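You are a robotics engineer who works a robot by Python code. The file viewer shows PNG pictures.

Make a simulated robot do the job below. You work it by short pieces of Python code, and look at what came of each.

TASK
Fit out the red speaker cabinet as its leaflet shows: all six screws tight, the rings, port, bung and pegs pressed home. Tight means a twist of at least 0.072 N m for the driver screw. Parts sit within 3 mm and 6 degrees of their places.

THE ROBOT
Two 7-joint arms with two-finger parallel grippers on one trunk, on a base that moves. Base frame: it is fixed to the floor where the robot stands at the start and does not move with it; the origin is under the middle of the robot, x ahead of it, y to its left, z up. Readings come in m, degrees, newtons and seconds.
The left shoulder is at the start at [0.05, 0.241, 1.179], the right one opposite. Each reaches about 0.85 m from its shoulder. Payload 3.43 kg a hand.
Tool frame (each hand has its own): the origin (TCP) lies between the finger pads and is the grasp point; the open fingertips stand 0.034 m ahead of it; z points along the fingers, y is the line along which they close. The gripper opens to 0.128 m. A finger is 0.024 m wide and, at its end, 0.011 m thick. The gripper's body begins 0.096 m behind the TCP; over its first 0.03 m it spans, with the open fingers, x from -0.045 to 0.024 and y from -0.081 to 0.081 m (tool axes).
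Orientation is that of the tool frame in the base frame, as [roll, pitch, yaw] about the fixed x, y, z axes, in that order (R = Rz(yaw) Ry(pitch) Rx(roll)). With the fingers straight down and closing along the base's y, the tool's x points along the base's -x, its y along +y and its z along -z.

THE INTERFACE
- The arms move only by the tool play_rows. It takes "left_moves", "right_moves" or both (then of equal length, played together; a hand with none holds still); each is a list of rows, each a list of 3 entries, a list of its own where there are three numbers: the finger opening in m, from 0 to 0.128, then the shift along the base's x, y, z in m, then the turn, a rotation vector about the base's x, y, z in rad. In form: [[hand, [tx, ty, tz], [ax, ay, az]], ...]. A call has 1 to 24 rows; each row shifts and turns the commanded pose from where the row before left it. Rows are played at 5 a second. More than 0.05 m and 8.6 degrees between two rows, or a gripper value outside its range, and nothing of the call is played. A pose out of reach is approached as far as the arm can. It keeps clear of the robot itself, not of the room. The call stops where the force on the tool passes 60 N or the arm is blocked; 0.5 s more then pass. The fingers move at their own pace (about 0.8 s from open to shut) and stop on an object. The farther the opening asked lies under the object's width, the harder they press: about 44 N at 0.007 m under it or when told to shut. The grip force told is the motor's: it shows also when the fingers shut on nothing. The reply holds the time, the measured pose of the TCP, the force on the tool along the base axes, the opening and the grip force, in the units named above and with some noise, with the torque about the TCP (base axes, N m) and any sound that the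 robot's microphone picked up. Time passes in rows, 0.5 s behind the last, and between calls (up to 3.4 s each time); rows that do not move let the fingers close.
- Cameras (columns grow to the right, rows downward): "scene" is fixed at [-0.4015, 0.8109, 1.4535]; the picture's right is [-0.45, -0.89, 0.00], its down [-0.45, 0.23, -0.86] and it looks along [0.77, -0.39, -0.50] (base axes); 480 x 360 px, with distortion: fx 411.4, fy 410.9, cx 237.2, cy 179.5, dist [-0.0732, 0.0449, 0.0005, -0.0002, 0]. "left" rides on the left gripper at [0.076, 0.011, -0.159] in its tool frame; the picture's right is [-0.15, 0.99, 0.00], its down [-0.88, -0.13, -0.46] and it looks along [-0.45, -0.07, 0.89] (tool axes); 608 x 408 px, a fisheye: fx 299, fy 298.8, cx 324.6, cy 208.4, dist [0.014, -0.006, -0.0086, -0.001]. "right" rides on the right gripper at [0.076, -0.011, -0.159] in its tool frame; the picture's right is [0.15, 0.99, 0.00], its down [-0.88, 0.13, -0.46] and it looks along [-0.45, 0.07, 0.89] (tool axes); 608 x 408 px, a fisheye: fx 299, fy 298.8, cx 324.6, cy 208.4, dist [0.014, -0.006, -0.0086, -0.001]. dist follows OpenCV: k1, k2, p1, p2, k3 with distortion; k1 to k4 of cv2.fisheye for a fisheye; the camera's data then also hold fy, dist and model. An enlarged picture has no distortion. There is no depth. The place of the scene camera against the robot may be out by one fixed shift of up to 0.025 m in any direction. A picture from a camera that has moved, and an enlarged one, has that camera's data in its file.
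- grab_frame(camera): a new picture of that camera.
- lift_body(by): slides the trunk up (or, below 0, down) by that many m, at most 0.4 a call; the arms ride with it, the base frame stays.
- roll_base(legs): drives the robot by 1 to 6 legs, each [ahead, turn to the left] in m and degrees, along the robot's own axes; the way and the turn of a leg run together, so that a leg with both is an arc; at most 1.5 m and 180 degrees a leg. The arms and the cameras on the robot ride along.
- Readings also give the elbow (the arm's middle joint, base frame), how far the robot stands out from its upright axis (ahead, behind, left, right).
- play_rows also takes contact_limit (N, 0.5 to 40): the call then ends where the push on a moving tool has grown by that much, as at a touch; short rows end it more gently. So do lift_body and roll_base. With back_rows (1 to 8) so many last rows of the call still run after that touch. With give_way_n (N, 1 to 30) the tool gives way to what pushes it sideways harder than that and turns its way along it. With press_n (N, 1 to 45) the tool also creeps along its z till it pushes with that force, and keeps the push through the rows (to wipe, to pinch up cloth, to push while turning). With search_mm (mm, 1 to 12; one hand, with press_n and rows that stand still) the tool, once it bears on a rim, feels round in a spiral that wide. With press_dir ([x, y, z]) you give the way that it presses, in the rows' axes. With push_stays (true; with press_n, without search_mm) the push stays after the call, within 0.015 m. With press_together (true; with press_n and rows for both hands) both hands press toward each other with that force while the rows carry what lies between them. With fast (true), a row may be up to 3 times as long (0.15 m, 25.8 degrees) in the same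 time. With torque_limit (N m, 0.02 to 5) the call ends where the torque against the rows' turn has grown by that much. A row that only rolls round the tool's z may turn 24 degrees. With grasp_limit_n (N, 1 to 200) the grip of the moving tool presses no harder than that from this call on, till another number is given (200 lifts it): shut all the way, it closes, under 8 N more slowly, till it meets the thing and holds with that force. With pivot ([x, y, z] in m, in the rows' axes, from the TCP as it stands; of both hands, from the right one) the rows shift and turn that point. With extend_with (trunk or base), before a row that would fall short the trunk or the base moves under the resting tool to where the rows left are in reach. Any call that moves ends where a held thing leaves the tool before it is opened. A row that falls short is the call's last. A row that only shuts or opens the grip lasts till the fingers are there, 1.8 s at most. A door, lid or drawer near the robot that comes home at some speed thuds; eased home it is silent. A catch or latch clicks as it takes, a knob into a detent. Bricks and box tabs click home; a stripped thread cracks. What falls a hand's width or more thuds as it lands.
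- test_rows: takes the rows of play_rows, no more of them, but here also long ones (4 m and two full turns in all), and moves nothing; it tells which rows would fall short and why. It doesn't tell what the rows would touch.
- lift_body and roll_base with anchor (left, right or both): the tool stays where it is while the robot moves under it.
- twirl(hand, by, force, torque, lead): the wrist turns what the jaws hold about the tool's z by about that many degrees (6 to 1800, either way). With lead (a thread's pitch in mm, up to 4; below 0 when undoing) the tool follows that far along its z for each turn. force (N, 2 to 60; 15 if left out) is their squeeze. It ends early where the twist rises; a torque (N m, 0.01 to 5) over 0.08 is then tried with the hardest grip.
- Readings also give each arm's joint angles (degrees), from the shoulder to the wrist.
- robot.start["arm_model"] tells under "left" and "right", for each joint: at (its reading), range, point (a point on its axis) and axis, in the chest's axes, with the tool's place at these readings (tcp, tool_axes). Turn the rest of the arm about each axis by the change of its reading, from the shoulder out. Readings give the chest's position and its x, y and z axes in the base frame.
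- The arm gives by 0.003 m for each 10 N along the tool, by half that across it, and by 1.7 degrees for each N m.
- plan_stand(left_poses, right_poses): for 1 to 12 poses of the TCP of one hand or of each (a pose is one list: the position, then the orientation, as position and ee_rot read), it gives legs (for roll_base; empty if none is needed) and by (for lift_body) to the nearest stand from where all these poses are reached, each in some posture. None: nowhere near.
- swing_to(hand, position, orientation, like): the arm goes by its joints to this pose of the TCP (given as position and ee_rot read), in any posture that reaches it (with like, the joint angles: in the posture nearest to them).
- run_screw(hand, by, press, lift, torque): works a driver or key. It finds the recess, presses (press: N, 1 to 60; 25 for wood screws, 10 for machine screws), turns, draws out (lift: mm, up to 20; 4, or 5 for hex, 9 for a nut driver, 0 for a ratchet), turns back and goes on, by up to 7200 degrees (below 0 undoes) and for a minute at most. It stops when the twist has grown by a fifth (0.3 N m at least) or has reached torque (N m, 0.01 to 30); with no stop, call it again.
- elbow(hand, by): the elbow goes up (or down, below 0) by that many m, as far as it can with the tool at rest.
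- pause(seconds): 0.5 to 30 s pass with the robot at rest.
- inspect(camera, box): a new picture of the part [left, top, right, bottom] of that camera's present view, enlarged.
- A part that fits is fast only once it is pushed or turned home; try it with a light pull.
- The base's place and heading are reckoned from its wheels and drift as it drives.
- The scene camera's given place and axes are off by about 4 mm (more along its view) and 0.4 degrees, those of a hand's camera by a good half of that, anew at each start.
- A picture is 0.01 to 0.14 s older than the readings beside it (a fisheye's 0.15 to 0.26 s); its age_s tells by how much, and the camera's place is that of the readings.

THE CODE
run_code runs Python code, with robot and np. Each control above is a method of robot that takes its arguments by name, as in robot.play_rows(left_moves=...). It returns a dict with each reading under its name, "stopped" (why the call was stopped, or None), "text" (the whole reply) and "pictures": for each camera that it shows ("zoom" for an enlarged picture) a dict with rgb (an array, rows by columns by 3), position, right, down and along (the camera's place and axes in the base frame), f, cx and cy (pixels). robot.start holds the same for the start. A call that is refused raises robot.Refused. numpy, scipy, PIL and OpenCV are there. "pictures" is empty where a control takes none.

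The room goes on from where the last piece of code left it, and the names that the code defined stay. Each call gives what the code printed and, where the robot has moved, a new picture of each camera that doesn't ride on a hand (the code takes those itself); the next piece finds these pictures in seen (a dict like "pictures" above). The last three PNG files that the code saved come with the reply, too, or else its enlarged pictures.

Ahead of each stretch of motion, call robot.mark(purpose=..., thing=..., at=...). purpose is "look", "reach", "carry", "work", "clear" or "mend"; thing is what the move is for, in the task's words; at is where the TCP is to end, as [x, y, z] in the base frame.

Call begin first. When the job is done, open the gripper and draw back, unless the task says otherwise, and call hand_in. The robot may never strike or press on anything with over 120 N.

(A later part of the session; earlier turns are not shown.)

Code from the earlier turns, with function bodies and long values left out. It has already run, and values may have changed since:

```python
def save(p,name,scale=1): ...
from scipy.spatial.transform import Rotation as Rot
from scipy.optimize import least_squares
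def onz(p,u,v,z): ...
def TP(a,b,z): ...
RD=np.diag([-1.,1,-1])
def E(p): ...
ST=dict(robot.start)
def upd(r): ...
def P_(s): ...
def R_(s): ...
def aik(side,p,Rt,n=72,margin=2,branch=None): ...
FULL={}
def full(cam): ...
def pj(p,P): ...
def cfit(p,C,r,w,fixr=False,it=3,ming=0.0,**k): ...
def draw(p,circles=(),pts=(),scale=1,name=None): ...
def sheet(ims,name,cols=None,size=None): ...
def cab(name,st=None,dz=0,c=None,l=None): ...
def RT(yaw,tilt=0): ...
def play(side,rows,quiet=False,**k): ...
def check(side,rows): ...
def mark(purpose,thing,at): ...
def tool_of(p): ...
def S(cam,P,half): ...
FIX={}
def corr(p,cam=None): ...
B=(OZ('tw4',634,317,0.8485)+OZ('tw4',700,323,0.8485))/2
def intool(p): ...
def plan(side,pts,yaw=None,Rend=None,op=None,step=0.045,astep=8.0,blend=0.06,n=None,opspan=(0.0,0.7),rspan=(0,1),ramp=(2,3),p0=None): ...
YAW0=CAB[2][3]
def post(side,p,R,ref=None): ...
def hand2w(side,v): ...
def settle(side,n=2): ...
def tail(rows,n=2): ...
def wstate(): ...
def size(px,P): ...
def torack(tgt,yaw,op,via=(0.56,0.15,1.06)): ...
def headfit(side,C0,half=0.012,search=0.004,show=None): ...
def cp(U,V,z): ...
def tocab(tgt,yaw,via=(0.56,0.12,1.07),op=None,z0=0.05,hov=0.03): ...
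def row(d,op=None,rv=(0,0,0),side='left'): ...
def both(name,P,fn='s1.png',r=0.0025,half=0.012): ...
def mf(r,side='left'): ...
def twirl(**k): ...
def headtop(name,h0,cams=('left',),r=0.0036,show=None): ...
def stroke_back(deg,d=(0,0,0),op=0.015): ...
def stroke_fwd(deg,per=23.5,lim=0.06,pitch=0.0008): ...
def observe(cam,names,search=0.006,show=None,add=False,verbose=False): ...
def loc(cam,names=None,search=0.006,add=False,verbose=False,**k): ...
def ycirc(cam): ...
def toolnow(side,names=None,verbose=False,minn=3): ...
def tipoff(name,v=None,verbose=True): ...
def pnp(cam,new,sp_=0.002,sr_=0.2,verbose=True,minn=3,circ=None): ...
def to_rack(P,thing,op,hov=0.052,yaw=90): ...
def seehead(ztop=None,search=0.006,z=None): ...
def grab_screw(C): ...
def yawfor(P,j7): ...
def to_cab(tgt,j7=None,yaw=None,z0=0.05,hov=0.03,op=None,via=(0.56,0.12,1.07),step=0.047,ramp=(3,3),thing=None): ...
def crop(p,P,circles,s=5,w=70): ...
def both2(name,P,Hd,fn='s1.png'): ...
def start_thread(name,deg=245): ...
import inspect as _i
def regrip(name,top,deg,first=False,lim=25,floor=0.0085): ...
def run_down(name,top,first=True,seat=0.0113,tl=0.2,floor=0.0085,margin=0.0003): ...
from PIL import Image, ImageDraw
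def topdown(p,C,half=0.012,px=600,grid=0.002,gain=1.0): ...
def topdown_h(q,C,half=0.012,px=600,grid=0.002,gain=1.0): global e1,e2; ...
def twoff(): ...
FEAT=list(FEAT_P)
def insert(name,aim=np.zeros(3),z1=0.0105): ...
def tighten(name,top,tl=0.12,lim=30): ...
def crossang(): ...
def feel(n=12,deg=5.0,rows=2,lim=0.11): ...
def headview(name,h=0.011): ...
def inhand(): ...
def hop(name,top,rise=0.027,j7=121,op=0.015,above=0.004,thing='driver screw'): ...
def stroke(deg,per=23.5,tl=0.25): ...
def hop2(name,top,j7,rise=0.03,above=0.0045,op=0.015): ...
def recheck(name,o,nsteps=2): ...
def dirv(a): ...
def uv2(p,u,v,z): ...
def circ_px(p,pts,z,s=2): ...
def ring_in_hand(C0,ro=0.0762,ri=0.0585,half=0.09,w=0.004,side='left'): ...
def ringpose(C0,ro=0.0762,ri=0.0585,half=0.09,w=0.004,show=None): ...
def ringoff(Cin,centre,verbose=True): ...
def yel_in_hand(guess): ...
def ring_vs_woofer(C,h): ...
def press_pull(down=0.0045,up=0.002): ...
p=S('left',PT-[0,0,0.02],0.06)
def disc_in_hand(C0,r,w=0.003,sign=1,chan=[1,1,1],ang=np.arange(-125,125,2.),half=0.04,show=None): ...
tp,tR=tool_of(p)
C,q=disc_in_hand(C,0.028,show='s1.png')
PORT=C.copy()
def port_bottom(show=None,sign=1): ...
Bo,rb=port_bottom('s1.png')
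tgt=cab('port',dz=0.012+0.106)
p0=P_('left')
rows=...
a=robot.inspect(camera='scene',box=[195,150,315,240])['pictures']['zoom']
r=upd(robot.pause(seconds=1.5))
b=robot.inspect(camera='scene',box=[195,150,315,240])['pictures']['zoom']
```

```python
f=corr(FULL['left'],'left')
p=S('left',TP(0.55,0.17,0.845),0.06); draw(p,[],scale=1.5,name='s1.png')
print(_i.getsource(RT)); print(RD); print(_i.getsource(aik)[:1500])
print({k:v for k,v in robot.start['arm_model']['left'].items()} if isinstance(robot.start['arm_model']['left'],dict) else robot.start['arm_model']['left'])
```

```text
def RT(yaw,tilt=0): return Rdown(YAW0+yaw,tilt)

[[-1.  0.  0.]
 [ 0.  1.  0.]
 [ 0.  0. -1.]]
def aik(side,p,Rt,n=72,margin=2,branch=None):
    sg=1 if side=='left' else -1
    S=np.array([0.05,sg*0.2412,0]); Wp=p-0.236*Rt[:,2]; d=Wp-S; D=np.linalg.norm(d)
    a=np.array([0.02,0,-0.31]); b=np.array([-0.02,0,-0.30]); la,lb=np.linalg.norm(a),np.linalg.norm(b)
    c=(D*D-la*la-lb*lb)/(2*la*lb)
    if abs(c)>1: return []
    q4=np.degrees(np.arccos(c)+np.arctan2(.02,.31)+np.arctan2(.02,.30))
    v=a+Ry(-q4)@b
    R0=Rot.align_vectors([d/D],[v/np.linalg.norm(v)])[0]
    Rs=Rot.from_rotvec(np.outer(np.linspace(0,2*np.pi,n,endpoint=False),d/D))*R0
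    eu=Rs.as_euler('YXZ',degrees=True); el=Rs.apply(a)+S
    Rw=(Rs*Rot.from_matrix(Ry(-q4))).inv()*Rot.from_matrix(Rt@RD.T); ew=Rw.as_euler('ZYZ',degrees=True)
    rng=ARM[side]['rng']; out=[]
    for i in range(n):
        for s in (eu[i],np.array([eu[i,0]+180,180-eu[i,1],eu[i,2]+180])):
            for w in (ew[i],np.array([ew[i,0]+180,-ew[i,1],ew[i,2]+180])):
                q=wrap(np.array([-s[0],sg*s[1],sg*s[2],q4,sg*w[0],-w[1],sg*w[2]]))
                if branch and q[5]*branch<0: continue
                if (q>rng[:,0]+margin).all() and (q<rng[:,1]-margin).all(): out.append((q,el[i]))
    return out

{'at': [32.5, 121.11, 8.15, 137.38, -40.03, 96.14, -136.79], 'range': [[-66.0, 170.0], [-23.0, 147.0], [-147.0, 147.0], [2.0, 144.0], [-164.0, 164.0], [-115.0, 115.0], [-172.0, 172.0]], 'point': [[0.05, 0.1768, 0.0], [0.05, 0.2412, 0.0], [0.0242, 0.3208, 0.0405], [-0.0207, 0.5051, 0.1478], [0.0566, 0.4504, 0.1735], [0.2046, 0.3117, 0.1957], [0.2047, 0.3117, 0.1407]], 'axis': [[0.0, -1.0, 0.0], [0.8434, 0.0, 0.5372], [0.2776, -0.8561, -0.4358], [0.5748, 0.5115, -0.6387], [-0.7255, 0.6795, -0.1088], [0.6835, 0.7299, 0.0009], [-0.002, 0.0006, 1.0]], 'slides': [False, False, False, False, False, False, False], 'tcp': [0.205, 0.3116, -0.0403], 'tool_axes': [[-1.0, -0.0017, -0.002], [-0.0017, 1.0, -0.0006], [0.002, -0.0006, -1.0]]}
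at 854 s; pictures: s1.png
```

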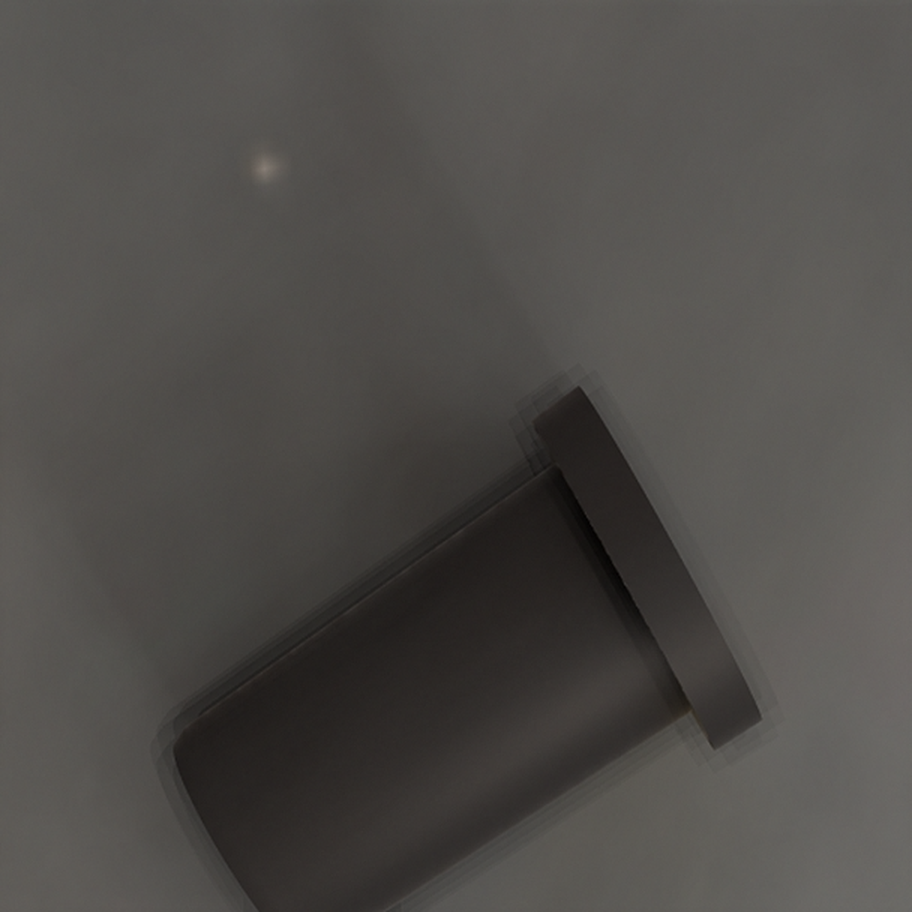

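```python
zt=0.8205
A1,A2=[onz(p,u/1.5,v/1.5,zt+0.0285) for u,v in ((580,386),(762,717))]; Ft=(A1+A2)/2; print('flange top centre',E(Ft),np.linalg.norm(A1-A2))
U1,U2=onz(p,555/1.5,466/1.5,zt+0.0275),onz(p,190/1.5,722/1.5,zt+0.0215); L1,L2=onz(p,690/1.5,712/1.5,zt+0.0275),onz(p,388/1.5,911/1.5,zt+0.0225)
for a_,b_ in ((U1,U2),(L1,L2)): dd=E(b_-a_); print(np.degrees(np.arctan2(dd[1],dd[0])))
dd=E(A2-A1); print(np.degrees(np.arctan2(dd[1],dd[0]))-90)
dd=E((U2-U1)/np.linalg.norm(U2-U1)+(L2-L1)/np.linalg.norm(L2-L1)); ywp=np.degrees(np.arctan2(dd[1],dd[0]))
G=Ft+0.0235*dirv(ywp); G[2]=zt+0.0405; print(ywp,E(G),post('left',G,RT(ywp)))
def Rlevel(D,tilt):
    """hand down with its camera toward D, then the tip swung toward D by tilt"""
    ax=np.cross([0,0,-1],dirv(D)); return Rot.from_rotvec(ax*np.radians(tilt)).as_matrix()@RT(D-180)
H=cab('port')
for D in (230,240,250,260,270,280):
    R=Rlevel(D,84.3); out=[]
    for h in (0.075,0.016):
        Pp=H+[0,0,h]-0.014*R[:,2]; q=post('left',Pp,R); out.append(None if q is None else np.round(q))
    print(D,np.round(E(Pp-0.236*R[:,2]),3),out)
```

```text
flange top centre [0.5156 0.1819 0.849 ] 0.055984319782372054
25.77815649674757
26.3731734911526
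26.681406832544212
26.07567624710767 [0.5367 0.1923 0.861 ] [  82.1988   93.4784 -100.7408  129.2268 -101.5965   75.4423  -96.2025]
230 [0.666 0.145 1.03 ] [array([  81.,   71.,  -96.,  101.,   -9.,   77., -102.]), array([  76.,   67.,  -99.,   96.,  -10.,   77., -111.])]
240 [0.63 0.17 1.03] [array([  82.,   78.,  -98.,  109.,   -7.,   67., -103.]), array([  75.,   75., -101.,  105.,   -7.,   67., -113.])]
250 [0.591 0.188 1.03 ] [array([  83.,   86., -100.,  118.,   -5.,   56., -105.]), array([  74.,   82., -102.,  113.,   -4.,   56., -116.])]
260 [0.549 0.199 1.03 ] [array([  81.,   93., -101.,  126.,   -3.,   45., -107.]), array([  60.,   88.,  -91.,  121.,    1.,   45., -121.])]
270 [0.506 0.203 1.03 ] [array([  82.,   99., -104.,  134.,    0.,   33., -112.]), array([  89.,   94., -123.,  129.,    9.,   34., -130.])]
280 [0.463 0.199 1.03 ] [None, array([  84.,   98., -123.,  137.,   26.,   24., -149.])]
at 854 s; pictures: none, as the robot has not moved
```

```python
mark('mend','port',G)
rows=plan('left',[G+[0,0,0.11],G+[0,0,0.05]],yaw=ywp,op=0.072,blend=0.05,step=0.035,ramp=(2,3),rspan=(0,0.9))
assert check('left',rows); r=play('left',tail(rows,3))
def port_model(q,F,a,col=(0,255,0),scale=1.5,name=None,L=0.078):
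    a=a/np.linalg.norm(a); u=np.cross(a,[0.3,0.5,0.8]); u/=np.linalg.norm(u); v=np.cross(a,u); t=np.radians(np.arange(0,360,6.))[:,None]
    im=Image.fromarray(np.asarray(q['rgb']).astype(np.uint8)); im=im.resize((int(im.width*scale),int(im.height*scale)),Image.LANCZOS); d=ImageDraw.Draw(im)
    for s,rr in ((0,0.028),(0.008,0.028),(L-0.001,0.0211)):
        for x,y in pj(q,F+a*s+rr*(np.cos(t)*u+np.sin(t)*v))*scale+(scale-1)/2: d.ellipse([x-1,y-1,x+1,y+1],fill=col)
    if name: im.save(name)
    return im
FIX.pop('left',None); p=S('left',Ft+0.035*dirv(ywp),0.06)
aw=dirv(ywp)*np.cos(0.1)-np.array([0,0,np.sin(0.1)])
port_model(p,Ft,aw,name='s1.png');
```

```text
t 857.1 | left E [0.5359 0.1915 0.9111] yaw 26.3 rot [179.7  -0.1] F [-0.2, 0.5, 0.1] M [0.0, 0.02, 0.02] open 0.0718 grip 0.0 q [ 77  96 -85 132 -94  83 -97] | left_mean force: [0.41, 0.17, -0.02] | right_mean force: [0.05, 0.55, 0.24] | left joints allow a turn about the tool's z of: [70.0, -270.0]
at 857 s; pictures: scene, s1.png
```

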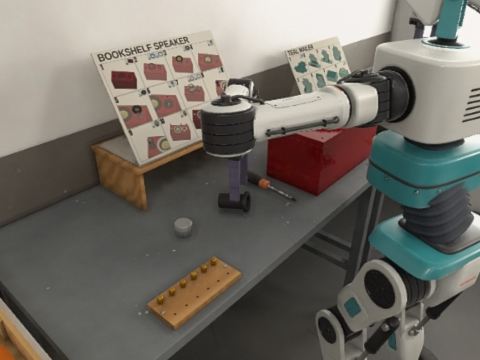

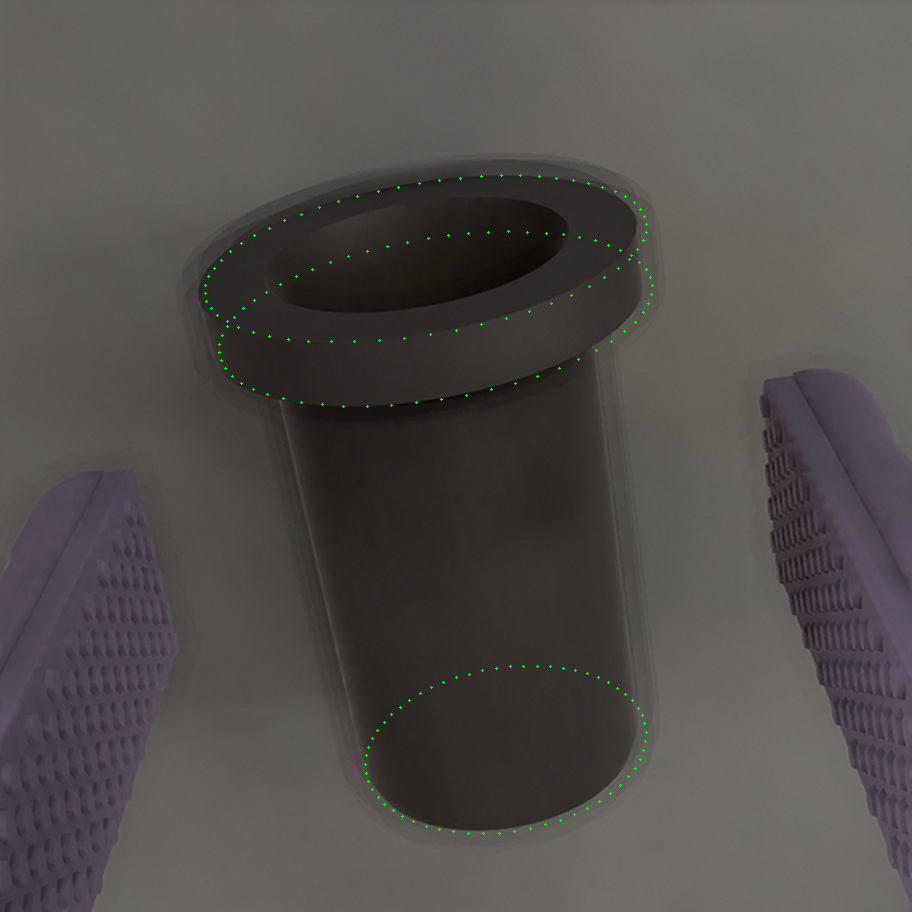

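```python
tp,tR=tool_of(p); Fh=RD@tR.T@(Ft-tp)+[0,-0.001,0]; print(Fh*1000, RD@tR.T@aw)
want=np.array([-0.0235,0,-0.012]); d=hand2w('left',Fh-want)
r=play('left',tail([row([d[0],d[1],d[2]*0.2]),row([0,0,d[2]*0.3]),row([0,0,d[2]*0.25]),row([0,0,d[2]*0.15]),row([0,0,d[2]*0.1])],2),contact_limit=6)
assert not r['stopped']
ah=np.array([np.cos(0.1),0,-np.sin(0.1)])
q=intool(S('left',P_('left')+hand2w('left',want+0.035*ah),0.06)); a=port_model(q,want,ah,scale=1)
r=play('left',[row([0,0,0],op=0.031)]*2); settle('left',1)
q=intool(S('left',P_('left')+hand2w('left',want+0.035*ah),0.06)); b=port_model(q,want,ah,scale=1)
sheet([a,b],'s1.png')
```

```text
[-24.7803  -1.7065 -62.4539] [ 0.9948 -0.0044 -0.1014]
t 859.7 | left E [0.5345 0.1908 0.859 ] yaw 26.3 rot [179.7  -0.1] F [0.1, 0.2, -0.2] M [0.01, 0.04, 0.01] open 0.0718 grip 0.0 q [  71   93  -90  130 -102   75  -95] | left_mean force: [0.37, 0.22, 0.04] | right_mean force: [0.01, 0.04, 0.18] | left joints allow a turn about the tool's z of: [70.0, -260.0]
t 860.7 | left E [0.5346 0.1909 0.859 ] yaw 26.3 rot [179.7  -0.1] F [-0.1, -0.2, 1.1] M [-0.02, -0.01, 0.06] open 0.0399 grip 39.6 q [  71   93  -90  130 -102   75  -95] | left_mean force: [0.13, -0.25, -0.08] | right_mean force: [-0.09, -0.24, 0.06] | left joints allow a turn about the tool's z of: [70.0, -260.0]
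at 861 s; pictures: scene, s1.png
```

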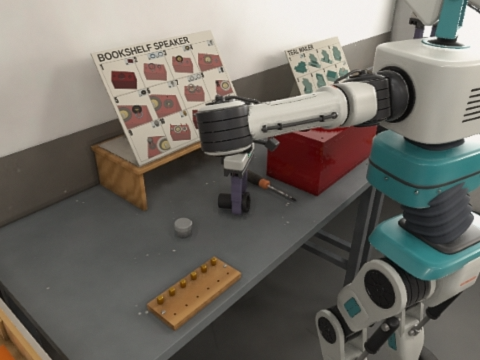

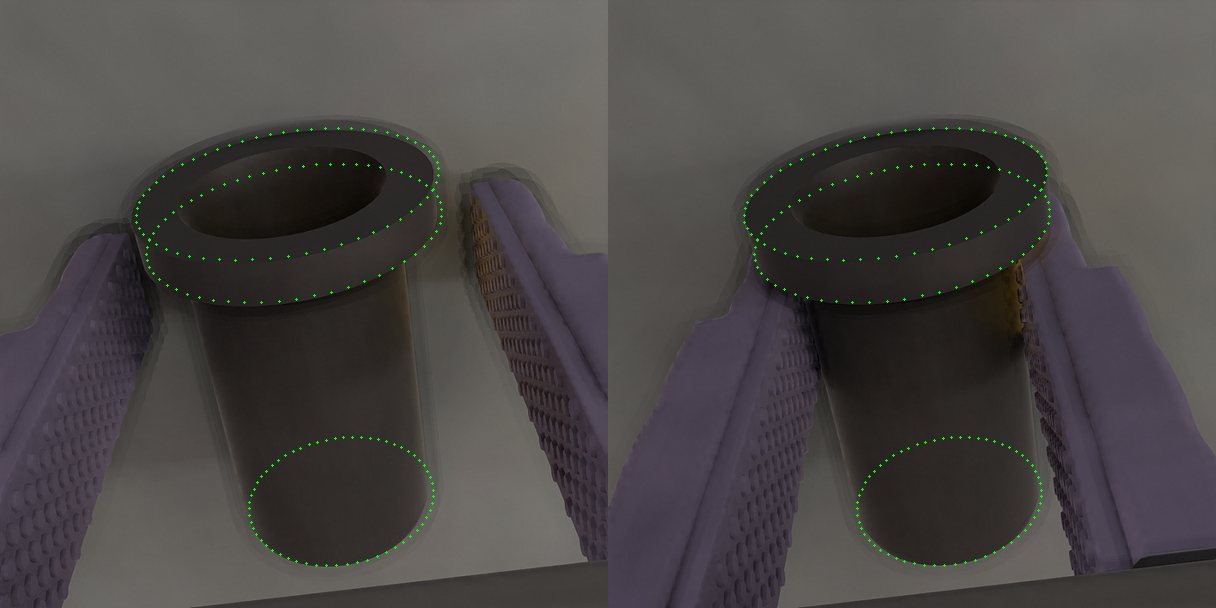

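```python
def fit_port(F,a,it=4,w0=10,show=None,verbose=True):
    q=intool(S('left',P_('left')+hand2w('left',F+0.035*a),0.055)); o=np.array(q['position']); I=np.asarray(q['rgb']).astype(float)
    from scipy.ndimage import map_coordinates,gaussian_filter
    Ig=np.stack([gaussian_filter(I[...,k],0.8) for k in range(3)],-1)
    def contours(x):
        F_=x[:3]; a_=np.array([1,x[3],x[4]]); a_/=np.linalg.norm(a_); u=np.array([0,1.,0]); u-=a_*(u@a_); u/=np.linalg.norm(u); v=np.cross(a_,u)  # v ~ up in the hand frame
        out=[]
        def arc(s,r,t0,t1,n):
            t=np.radians(np.linspace(t0,t1,n))[:,None]; return F_+a_*s+r*(np.cos(t)*u+np.sin(t)*v)
        out.append(arc(0,0.028,185,355,30)); out.append(arc(0,0.028,25,155,20)); out.append(arc(0.008,0.028,30,150,20)); out.append(arc(0.0765,0.021,30,150,25))
        e=o-F_; e-=a_*(e@a_); D=np.linalg.norm(e); e/=D; g=np.cross(a_,e); c=0.021/D
        for sg in (1,-1): out.append(F_+a_*np.linspace(0.045,0.072,14)[:,None]+0.021*(c*e+sg*np.sqrt(1-c*c)*g))
        return out
    x=np.r_[F,a[1]/a[0],a[2]/a[0]]; w=w0
    for i in range(it):
        T=[];N=[];W_=[]
        for c in contours(x):
            uv=pj(q,c); t=np.gradient(uv,axis=0); n=np.c_[-t[:,1],t[:,0]]; n/=np.linalg.norm(n,axis=1)[:,None]; s=np.arange(-w,w+.01,0.25)
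            P=uv[:,None]+n[:,None]*s[None,:,None]; V=np.stack([map_coordinates(Ig[...,k],[P[...,1],P[...,0]],order=1,mode='nearest') for k in range(3)],-1)
            Gm=np.linalg.norm(np.gradient(V,axis=1),axis=2); k=Gm.argmax(1); T.append(uv+n*s[k][:,None]); N.append(n); W_.append(np.minimum(1,Gm.max(1)/1.0))
        T,N,W_=map(np.concatenate,(T,N,W_))
        f=lambda y:((pj(q,np.concatenate(contours(y)))-T)*N).sum(1)*W_
        s_=least_squares(f,x,loss='cauchy',f_scale=0.7,x_scale=[1e-3]*3+[1e-2]*2); x=s_.x; w=max(3,w*0.6)
    F_=x[:3]; a_=np.array([1,x[3],x[4]]); a_/=np.linalg.norm(a_)
    if verbose: print('F',np.round(F_*1000,2),'axis deg',np.round(np.degrees(np.arcsin(a_[1:])),2),'end',np.round((F_+0.078*a_)*1000,2),'res %.2f'%np.median(np.abs(s_.fun)))
    if show: port_model(q,F_,a_,name=show)
    return F_,a_
mark('carry','port',H+[0,0,0.018])
r=play('left',tail([row([0,0,z]) for z in (0.0015,0.003,0.005,0.007,0.008,0.008,0.007,0.005,0.003)],1))
Fp,ap=fit_port(want,ah,show='s1.png')
def level_pose(D,Fp,ap,hb):
    """hand pose that stands the port upright with its lower end hb over the hole"""
    R=Rlevel(D,84.3); R=Rot.align_vectors([[0,0,-1]],[R@RD@ap])[0].as_matrix()@R
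    return H+[0,0,hb]-R@RD@(Fp+0.078*ap),R
Pp,R1=level_pose(245,Fp,ap,0.016); print(E(Pp))
p0=P_('left')
rows=plan('left',[p0+[0,0,0.05],TP(0.545,0.165,1.03),TP(0.535,0.07,1.10),Pp+[0,0,0.025],Pp],Rend=R1,blend=0.06,step=0.022,astep=7.0,ramp=(4,3),rspan=(0.08,0.86))
def sweep(rows,pts):
    P=P_('left').copy(); R=R_('left').copy(); out=[]
    for x in rows:
        for k in range(3):
            P=P+np.array(x[1])/3; R=Rot.from_rotvec(np.array(x[2])/3).as_matrix()@R; out.append(np.array([E(P+R@v) for v in pts]))
    return np.array(out)
def boxd(Q,lo,hi): return np.linalg.norm(np.maximum(0,np.maximum(np.array(lo)-Q,Q-np.array(hi))),axis=-1)
tt=np.radians(np.arange(0,360,30.))
pts=[RD@(Fp+s*ap+rr*np.array([0,np.cos(t),np.sin(t)])) for s,rr in((0,0.028),(0.078,0.021),(0.04,0.021)) for t in tt]+[np.array([x,y,z]) for x in(-0.012,0.012) for y in(-0.033,0.033) for z in(0.034,-0.03)]+[np.array([x,y,z]) for x in(-0.045,0.024) for y in(-0.085,0,0.085) for z in(-0.096,-0.16)]+[np.array([x,y,z]) for x in(0.11,) for y in(-0.04,0.05) for z in(-0.14,-0.2)]+[np.array([0.06*np.cos(t),0.06*np.sin(t),z]) for t in tt for z in(-0.236,-0.29)]
Q=sweep(rows,pts)
print(len(rows),check('left',rows),'cabinet',boxd(Q,[0.415,-0.39,0.82],[0.597,-0.008,0.9889]).min(),'stand',boxd(Q,[0.70,-0.08,0.82],[0.95,0.38,0.96]).min(),'max e1',Q[...,0].max())
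```

```text
t 863.3 | left E [0.5365 0.1918 0.9079] yaw 26.3 rot [179.7  -0.1] F [-0.1, -0.1, -0.4] M [-0.03, -0.02, 0.02] open 0.0399 grip 39.0 q [ 75  96 -84 132 -95  83 -97] | left joints allow a turn about the tool's z of: [70.0, -260.0]
F [-23.36   0.03 -11.89] axis deg [-0.16 -5.88] end [ 54.23  -0.18 -19.87] res 0.25
[ 0.5118 -0.033   1.0608]
24 True cabinet 0.013817097674800771 stand 0.08355471274902591 max e1 0.7232394497726163
at 863 s; pictures: scene, s1.png
```

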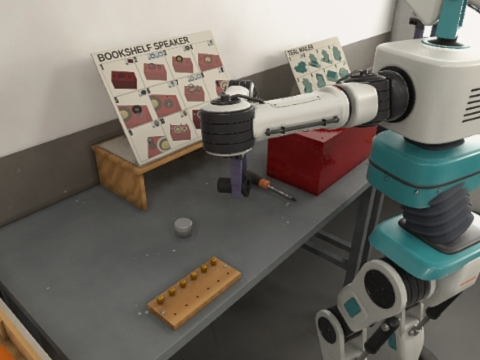

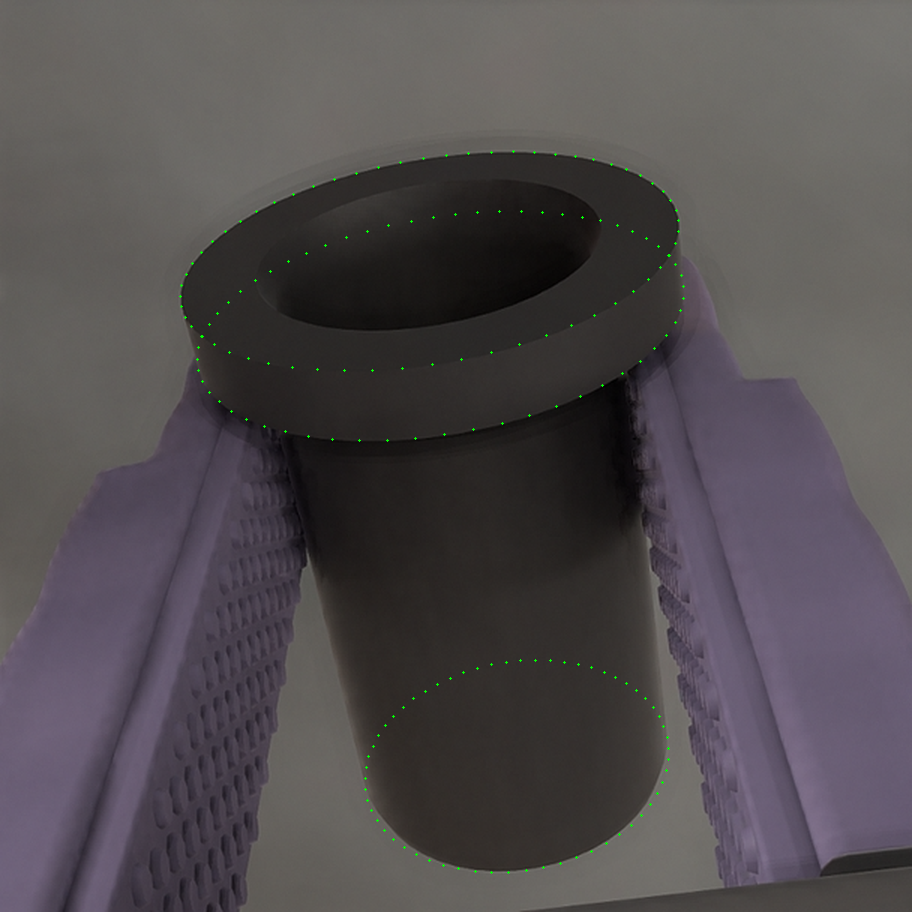

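```python
r=play('left',rows); assert not r['stopped']; settle('left',3)
Fp,ap=fit_port(Fp,ap,show='s1.png')
save(full('left'),'s2.png',2)
```

```text
t 868.6 | left E [ 0.5108 -0.0333  1.0608] yaw 66.0 rot [179.1 -83.9] F [-0.5, 0.2, 0.1] M [0.03, 0.01, 0.0] open 0.0399 grip 39.5 q [  74   82  -91  114   -8   61 -103] | left joints allow a turn about the tool's z of: [70.0, -280.0]
F [-23.37  -0.01 -11.89] axis deg [-0.16 -5.89] end [ 54.21  -0.22 -19.9 ] res 0.24
at 869 s; pictures: scene, s1.png, s2.png
```

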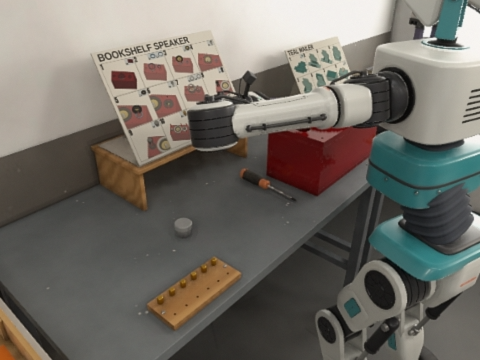

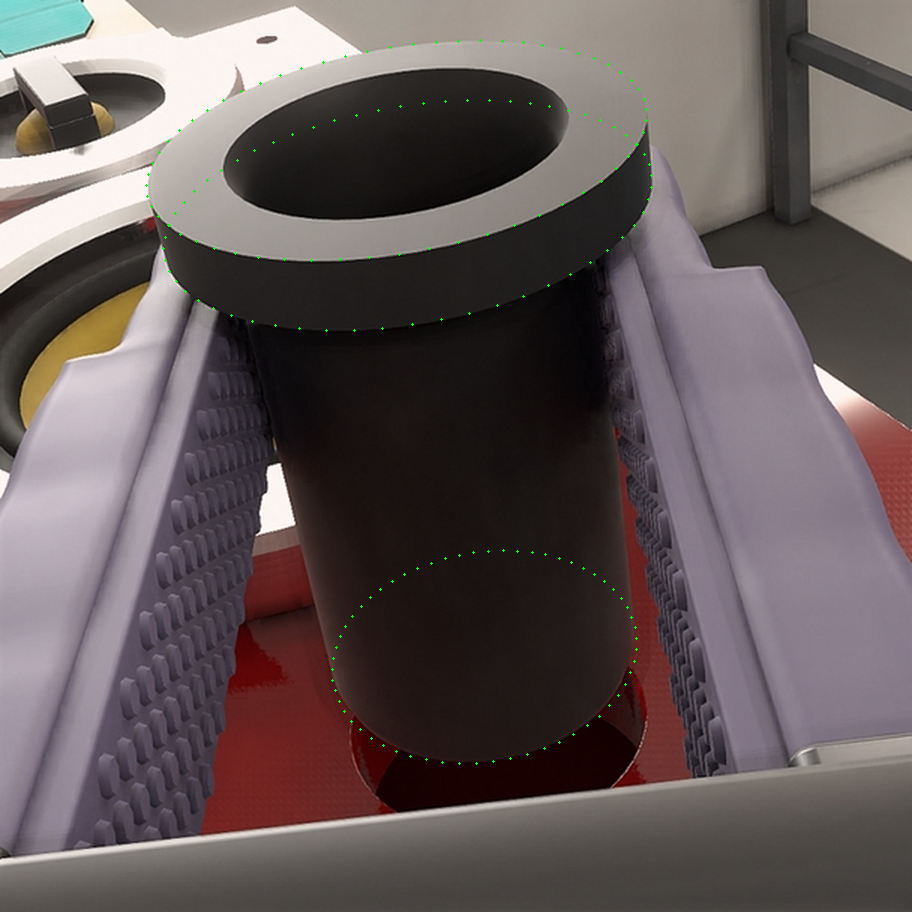

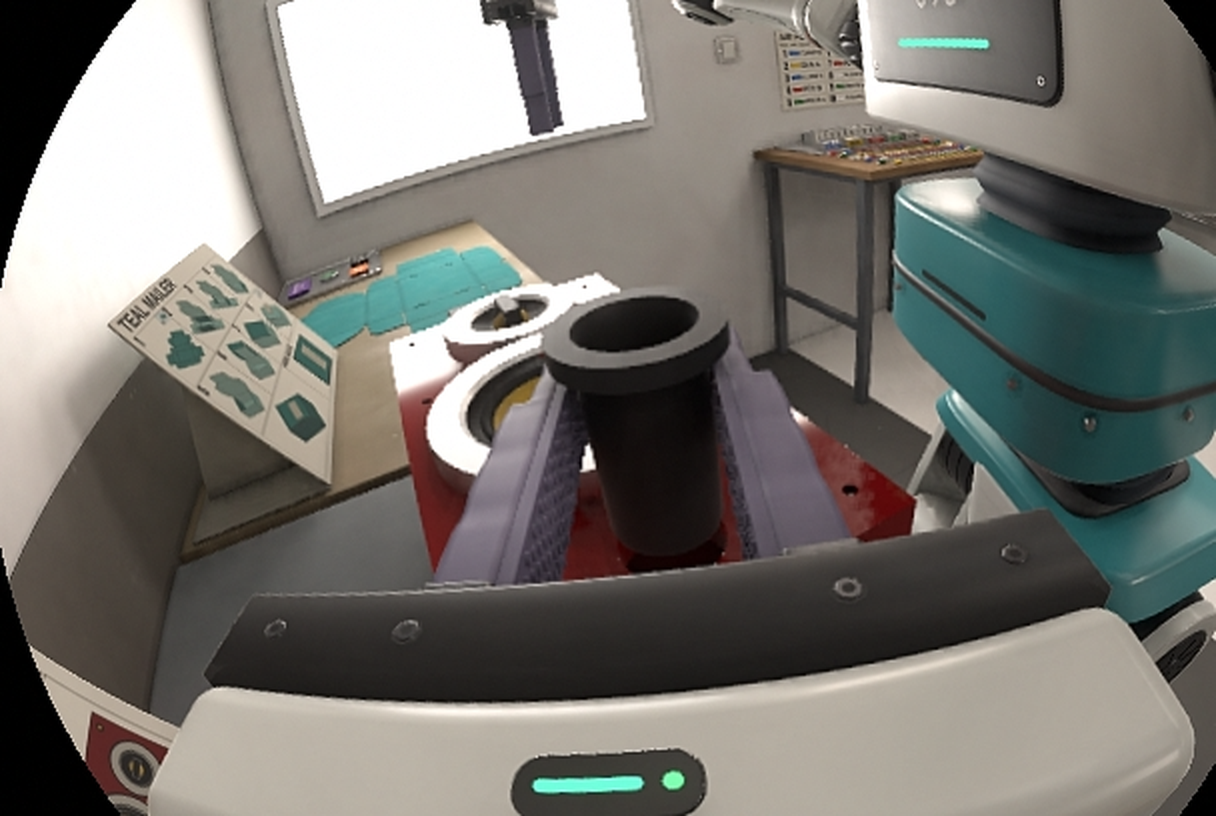

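```python
try: print(loc('left',verbose=True))
except Exception as e: print(e)
p=S('left',H,0.03)
tp,tR=tool_of(p); B=tp+tR@RD@(Fp+0.078*ap); ax=tR@RD@ap; print('end',np.round(E(B-H)*1000,2),'tilt',np.round(np.degrees(E(ax))[:2],2))
sheet([draw(p,[(H,0.0215)]),topdown(p,H,half=0.03,grid=0.005,gain=1.5)],'s1.png')
```

```text
p1N [-1.6 -2.8] r 3.47 res 0.03 fr 1.00 sc 81 [116.  59.  55.] True
p1F [-2.   2.2] r 3.13 res 0.31 fr 0.49 sc 0 [37. 34. 33.] False
p2N [ 0.1 -2.6] r 3.12 res 0.30 fr 0.50 sc 1 [19. 16. 15.] False
p2F [-0.4 -5.8] r 3.42 res 0.05 fr 1.00 sc 88 [115.  61.  58.] True
p3N [-1.8 -6.5] r 3.48 res 0.04 fr 1.00 sc 173 [255. 255. 252.] False
p3F [-0.3 -7.5] r 3.51 res 0.04 fr 1.00 sc 135 [255. 255. 255.] False
too few features: ['p1N', 'p2F']
end [ 0.73  1.1  16.92] tilt [0.17 0.12]
at 869 s; pictures: s1.png
```

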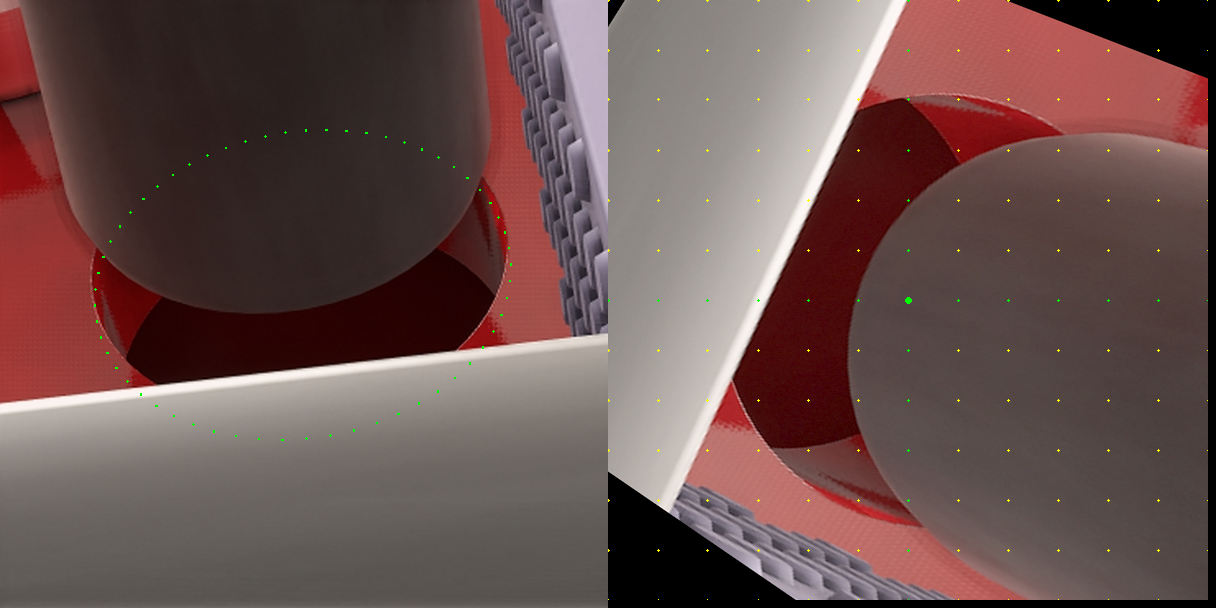

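```python
src=_i.getsource(observe).replace("and col[0]>1.25*col[2]","and (col[0]>1.25*col[2] or col.min()>200)").replace("<0.00025","<0.0003")
exec(src)
def port_vs_hole(show='s1.png'):
    n=loc('left',search=0.009); p=S('left',H,0.03); tp,tR=tool_of(p); B=tp+tR@RD@(Fp+0.078*ap); ax=tR@RD@ap
    return p,B,ax,n
p,B,ax,n=port_vs_hole(); print(n,'end',np.round(E(B-H)*1000,2),'tilt',np.round(np.degrees(E(ax))[:2],2))
angs=YAW0+np.r_[np.arange(-38,14,2.),np.arange(118,172,2.)]
Hc,rh,res,fr,Q=cfit(p,H,0.0215,0.002,ang=angs,chan=[0,1,0],sign=1,smooth=0.6); print(np.round(E(Hc-H)*1000,2),rh,res,fr)
sheet([draw(p,[(Hc,rh)]),topdown(p,H,half=0.03,grid=0.005,gain=1.5)],'s1.png')
```

```text
['p1N', 'p2F', 'p3N', 'p3F'] end [ 1.42  2.92 15.58] tilt [0.03 0.23]
[-0.03 -0.04  0.  ] 0.021505611796127384 0.02685788290824817 0.9803921568627451
at 869 s; pictures: s1.png
```

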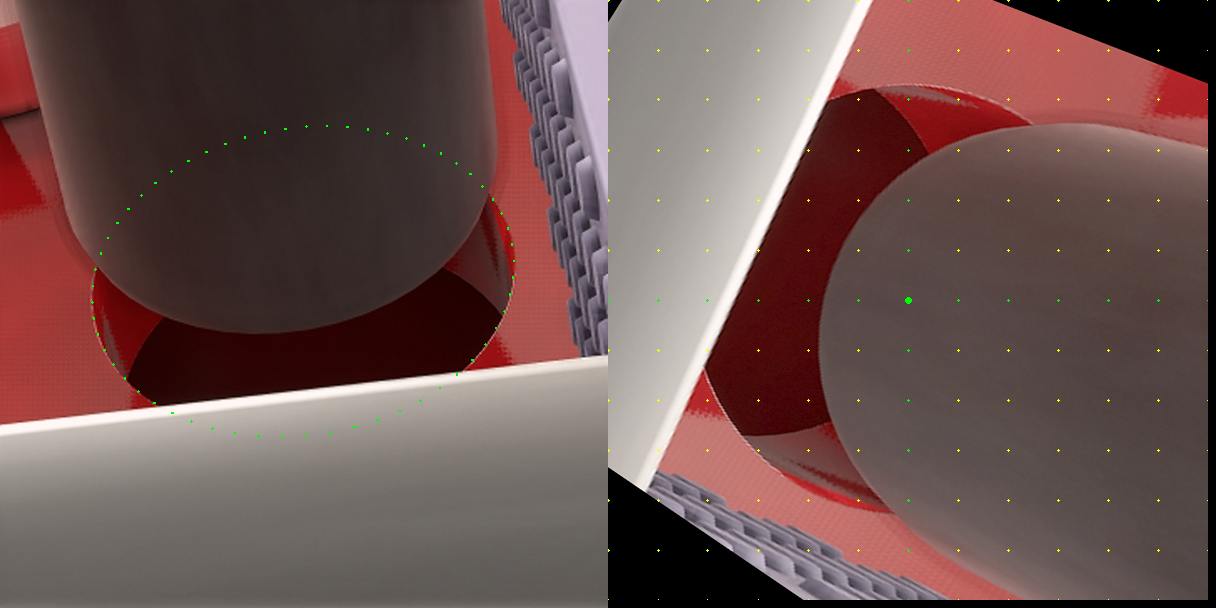

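```python
o=B-H; mark('work','port',P_('left')-o-[0,0,0.036])
r=play('left',tail([row([-o[0],-o[1],-0.004]),row([0,0,-0.005]),row([0,0,0.003-o[2]+0.009])],3),contact_limit=4)
p,B,ax,n=port_vs_hole(); print(n,'end',np.round(E(B-H)*1000,2),'tilt',np.round(np.degrees(E(ax))[:2],2))
draw(p,[(H,0.0215),(B,0.021)],scale=1.5,name='s1.png');
```

```text
t 870.7 | left E [ 0.5099 -0.0362  1.0482] yaw 66.0 rot [179.2 -83.9] F [0.0, 0.8, 0.1] M [0.0, 0.02, 0.01] open 0.0399 grip 38.9 q [  73   81  -92  114   -8   60 -105] | left_mean force: [0.03, -0.04, -0.52] | right_mean force: [0.09, 0.22, -0.18] | left joints allow a turn about the tool's z of: [70.0, -280.0]
['p1N', 'p2F', 'p3N', 'p3F'] end [-0.44 -0.54  3.07] tilt [0.   0.21]
at 871 s; pictures: scene, s1.png
```

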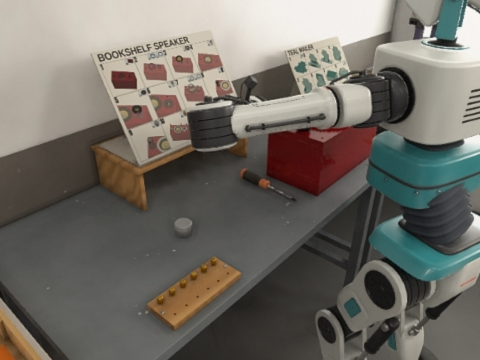

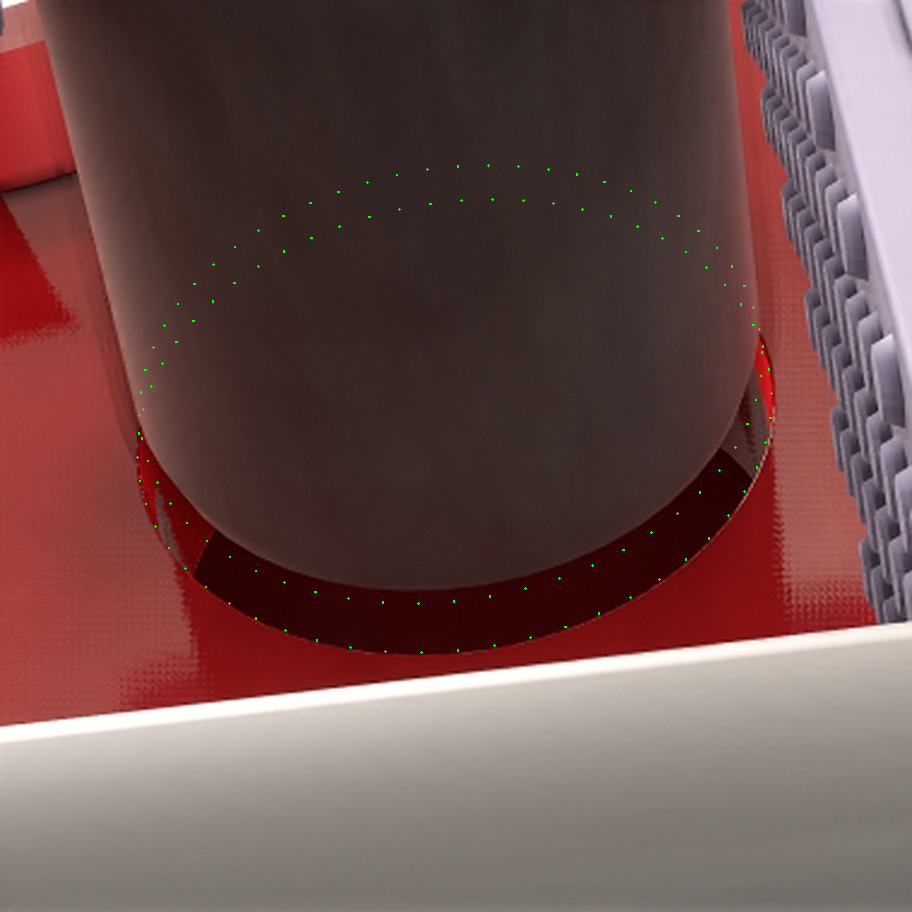

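```python
o=B-H
rows=[row([-o[0],-o[1],-0.001]),row([0,0,-0.002]),row([0,0,-0.002]),row([0,0,-0.003])]+[row([0,0,-0.004])]*7+[row([0,0,-0.002])]
r=play('left',tail(rows,2),contact_limit=5)
if r['stopped']: settle('left',2)
try:
    p,B,ax,n=port_vs_hole(); print(n,'end',np.round(E(B-H)*1000,2),'tilt',np.round(np.degrees(E(ax))[:2],2))
except RuntimeError as e: print(e)
draw(S('left',H+[0,0,0.02],0.06),[(H,0.0215)],scale=1.5,name='s1.png');
```

```text
t 873.7 | left E [ 0.5099 -0.0356  1.0112] yaw 66.3 rot [179.1 -84. ] F [0.5, -0.5, -0.2] M [0.02, -0.01, 0.0] open 0.0399 grip 38.7 q [  68   79  -93  110   -8   60 -111] | left_mean force: [0.26, 0.05, -0.6] | right_mean force: [-0.27, -0.2, 0.32] | left joints allow a turn about the tool's z of: [60.0, -290.0]
too few features: ['p1N', 'p3F']
at 874 s; pictures: scene, s1.png
```

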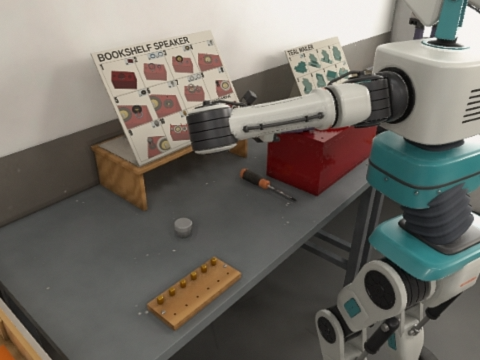

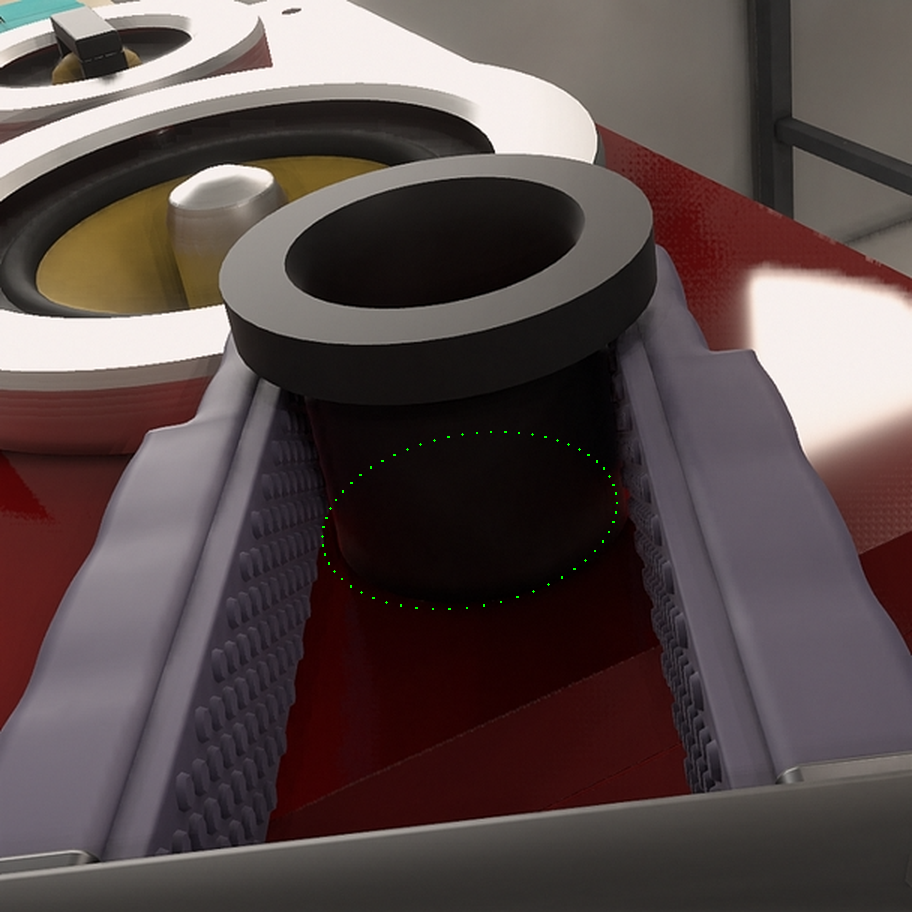

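```python
r=play('left',tail([row([0,0,0],op=0.064)],4))
def loc_any(names=None):
    FIX.pop('left',None); new=observe('left',names or FEAT,search=0.009); pnp('left',new,verbose=True,minn=2); return tool_of(corr(FULL['left'],'left'))
tp,tR=loc_any()
p=S('left',H+[0,0,0.01],0.05)
draw(p,[(H+[0,0,0.008],0.028),(H,0.028)],scale=1.5,name='s1.png'); print(E(tp-H)*1000)
```

```text
t 875.3 | left E [ 0.5099 -0.0356  1.0112] yaw 66.3 rot [179.1 -84. ] F [-0.3, 0.0, 0.0] M [0.05, 0.01, 0.02] open 0.0642 grip 0.0 q [  68   79  -93  110   -8   60 -111] | left_mean force: [0.02, 0.05, 0.15] | right_mean force: [0.05, 0.14, 0.0] | left joints allow a turn about the tool's z of: [60.0, -290.0]
left ['p1N', 'p3F'] circ False dt [ 0.9 -0.3 -0.6] dr [ 0.02 -0.02  0.15] res 0.0
[ 4.9401 12.0426 20.4331]
at 875 s; pictures: scene, s1.png
```

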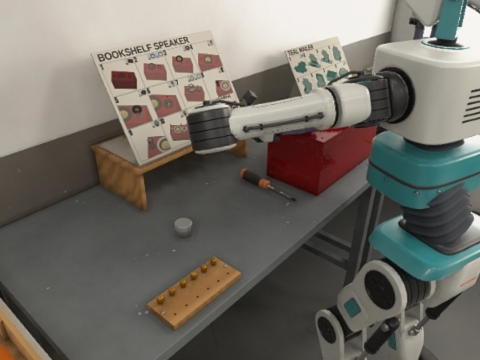

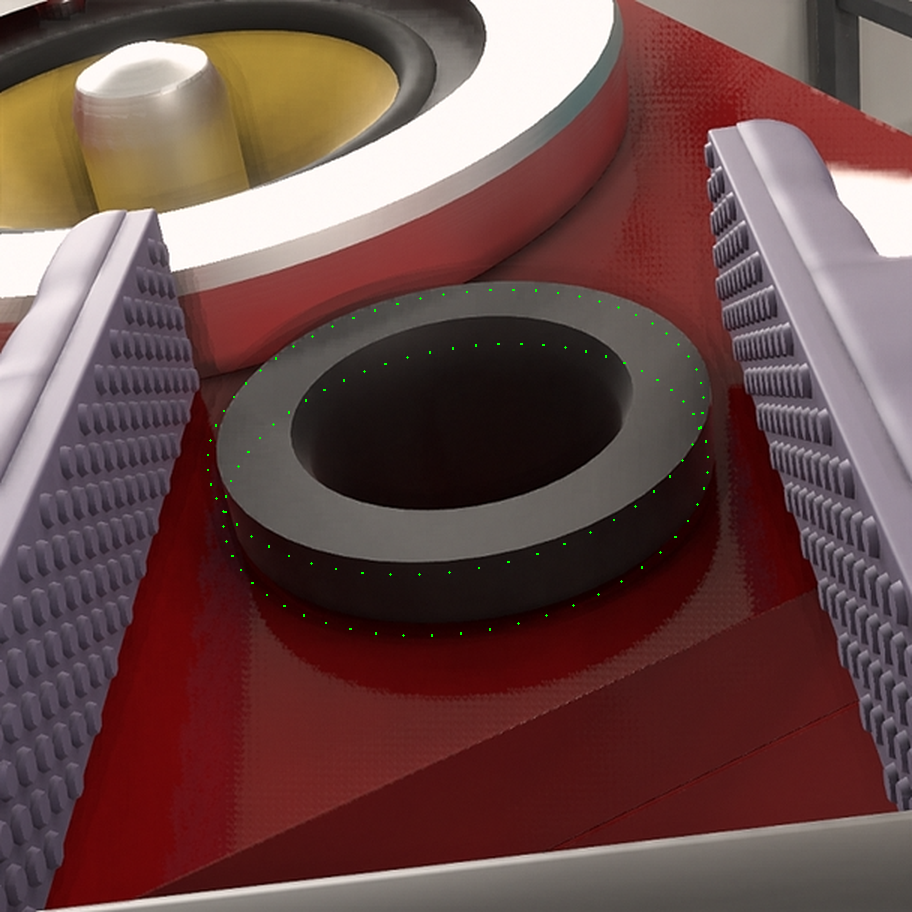

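```python
mark('work','port',H+0.025*dirv(65)+[0,0,0.024])
r=play('left',[row(0.004*dirv(65)+[0,0,0.006]),row(0.008*dirv(65)+[0,0,0.004]),row([0,0,0],op=0.036),row([0,0,0],op=0.036)],quiet=True)
r=play('left',[row([0,0,-0.002])]*2+[row([0,0,-0.0015])]*8,contact_limit=14)
settle('left',2)
tp,tR=loc_any(); p=S('left',H+[0,0,0.01],0.05)
draw(p,[(H+[0,0,0.008],0.028),(H,0.028)],scale=1.5,name='s1.png'); print(E(tp-H)*1000,ST['left_mean force'])
```

```text
t 879.5 | left E [ 0.5153 -0.026   1.0129] yaw 65.6 rot [179.7 -84.7] F [0.1, 1.0, 2.3] M [-0.11, -0.02, -0.01] open 0.0360 grip 0.1 q [  67   80  -92  109   -7   63 -112] | left joints allow a turn about the tool's z of: [60.0, -290.0] | heard: snap | stopped in row 10 (left hand): the force on the tool changed by as much as was asked; the commanded pose now lies on the row's line, as far along as the tool got | STOPPED: stopped in row 10 (left hand): the force on the tool changed by as much as was asked; the commanded pose now lies on the row's line, as far along as the tool got
left ['p1N', 'p2F', 'p3N', 'p3F'] circ False dt [ 2.5  0.9 -0.9] dr [-0.16  0.33 -0.04] res 0.4
[11.4714 22.9842 23.9381] [0.07, -0.15, 3.07]
at 880 s; pictures: scene, s1.png
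```

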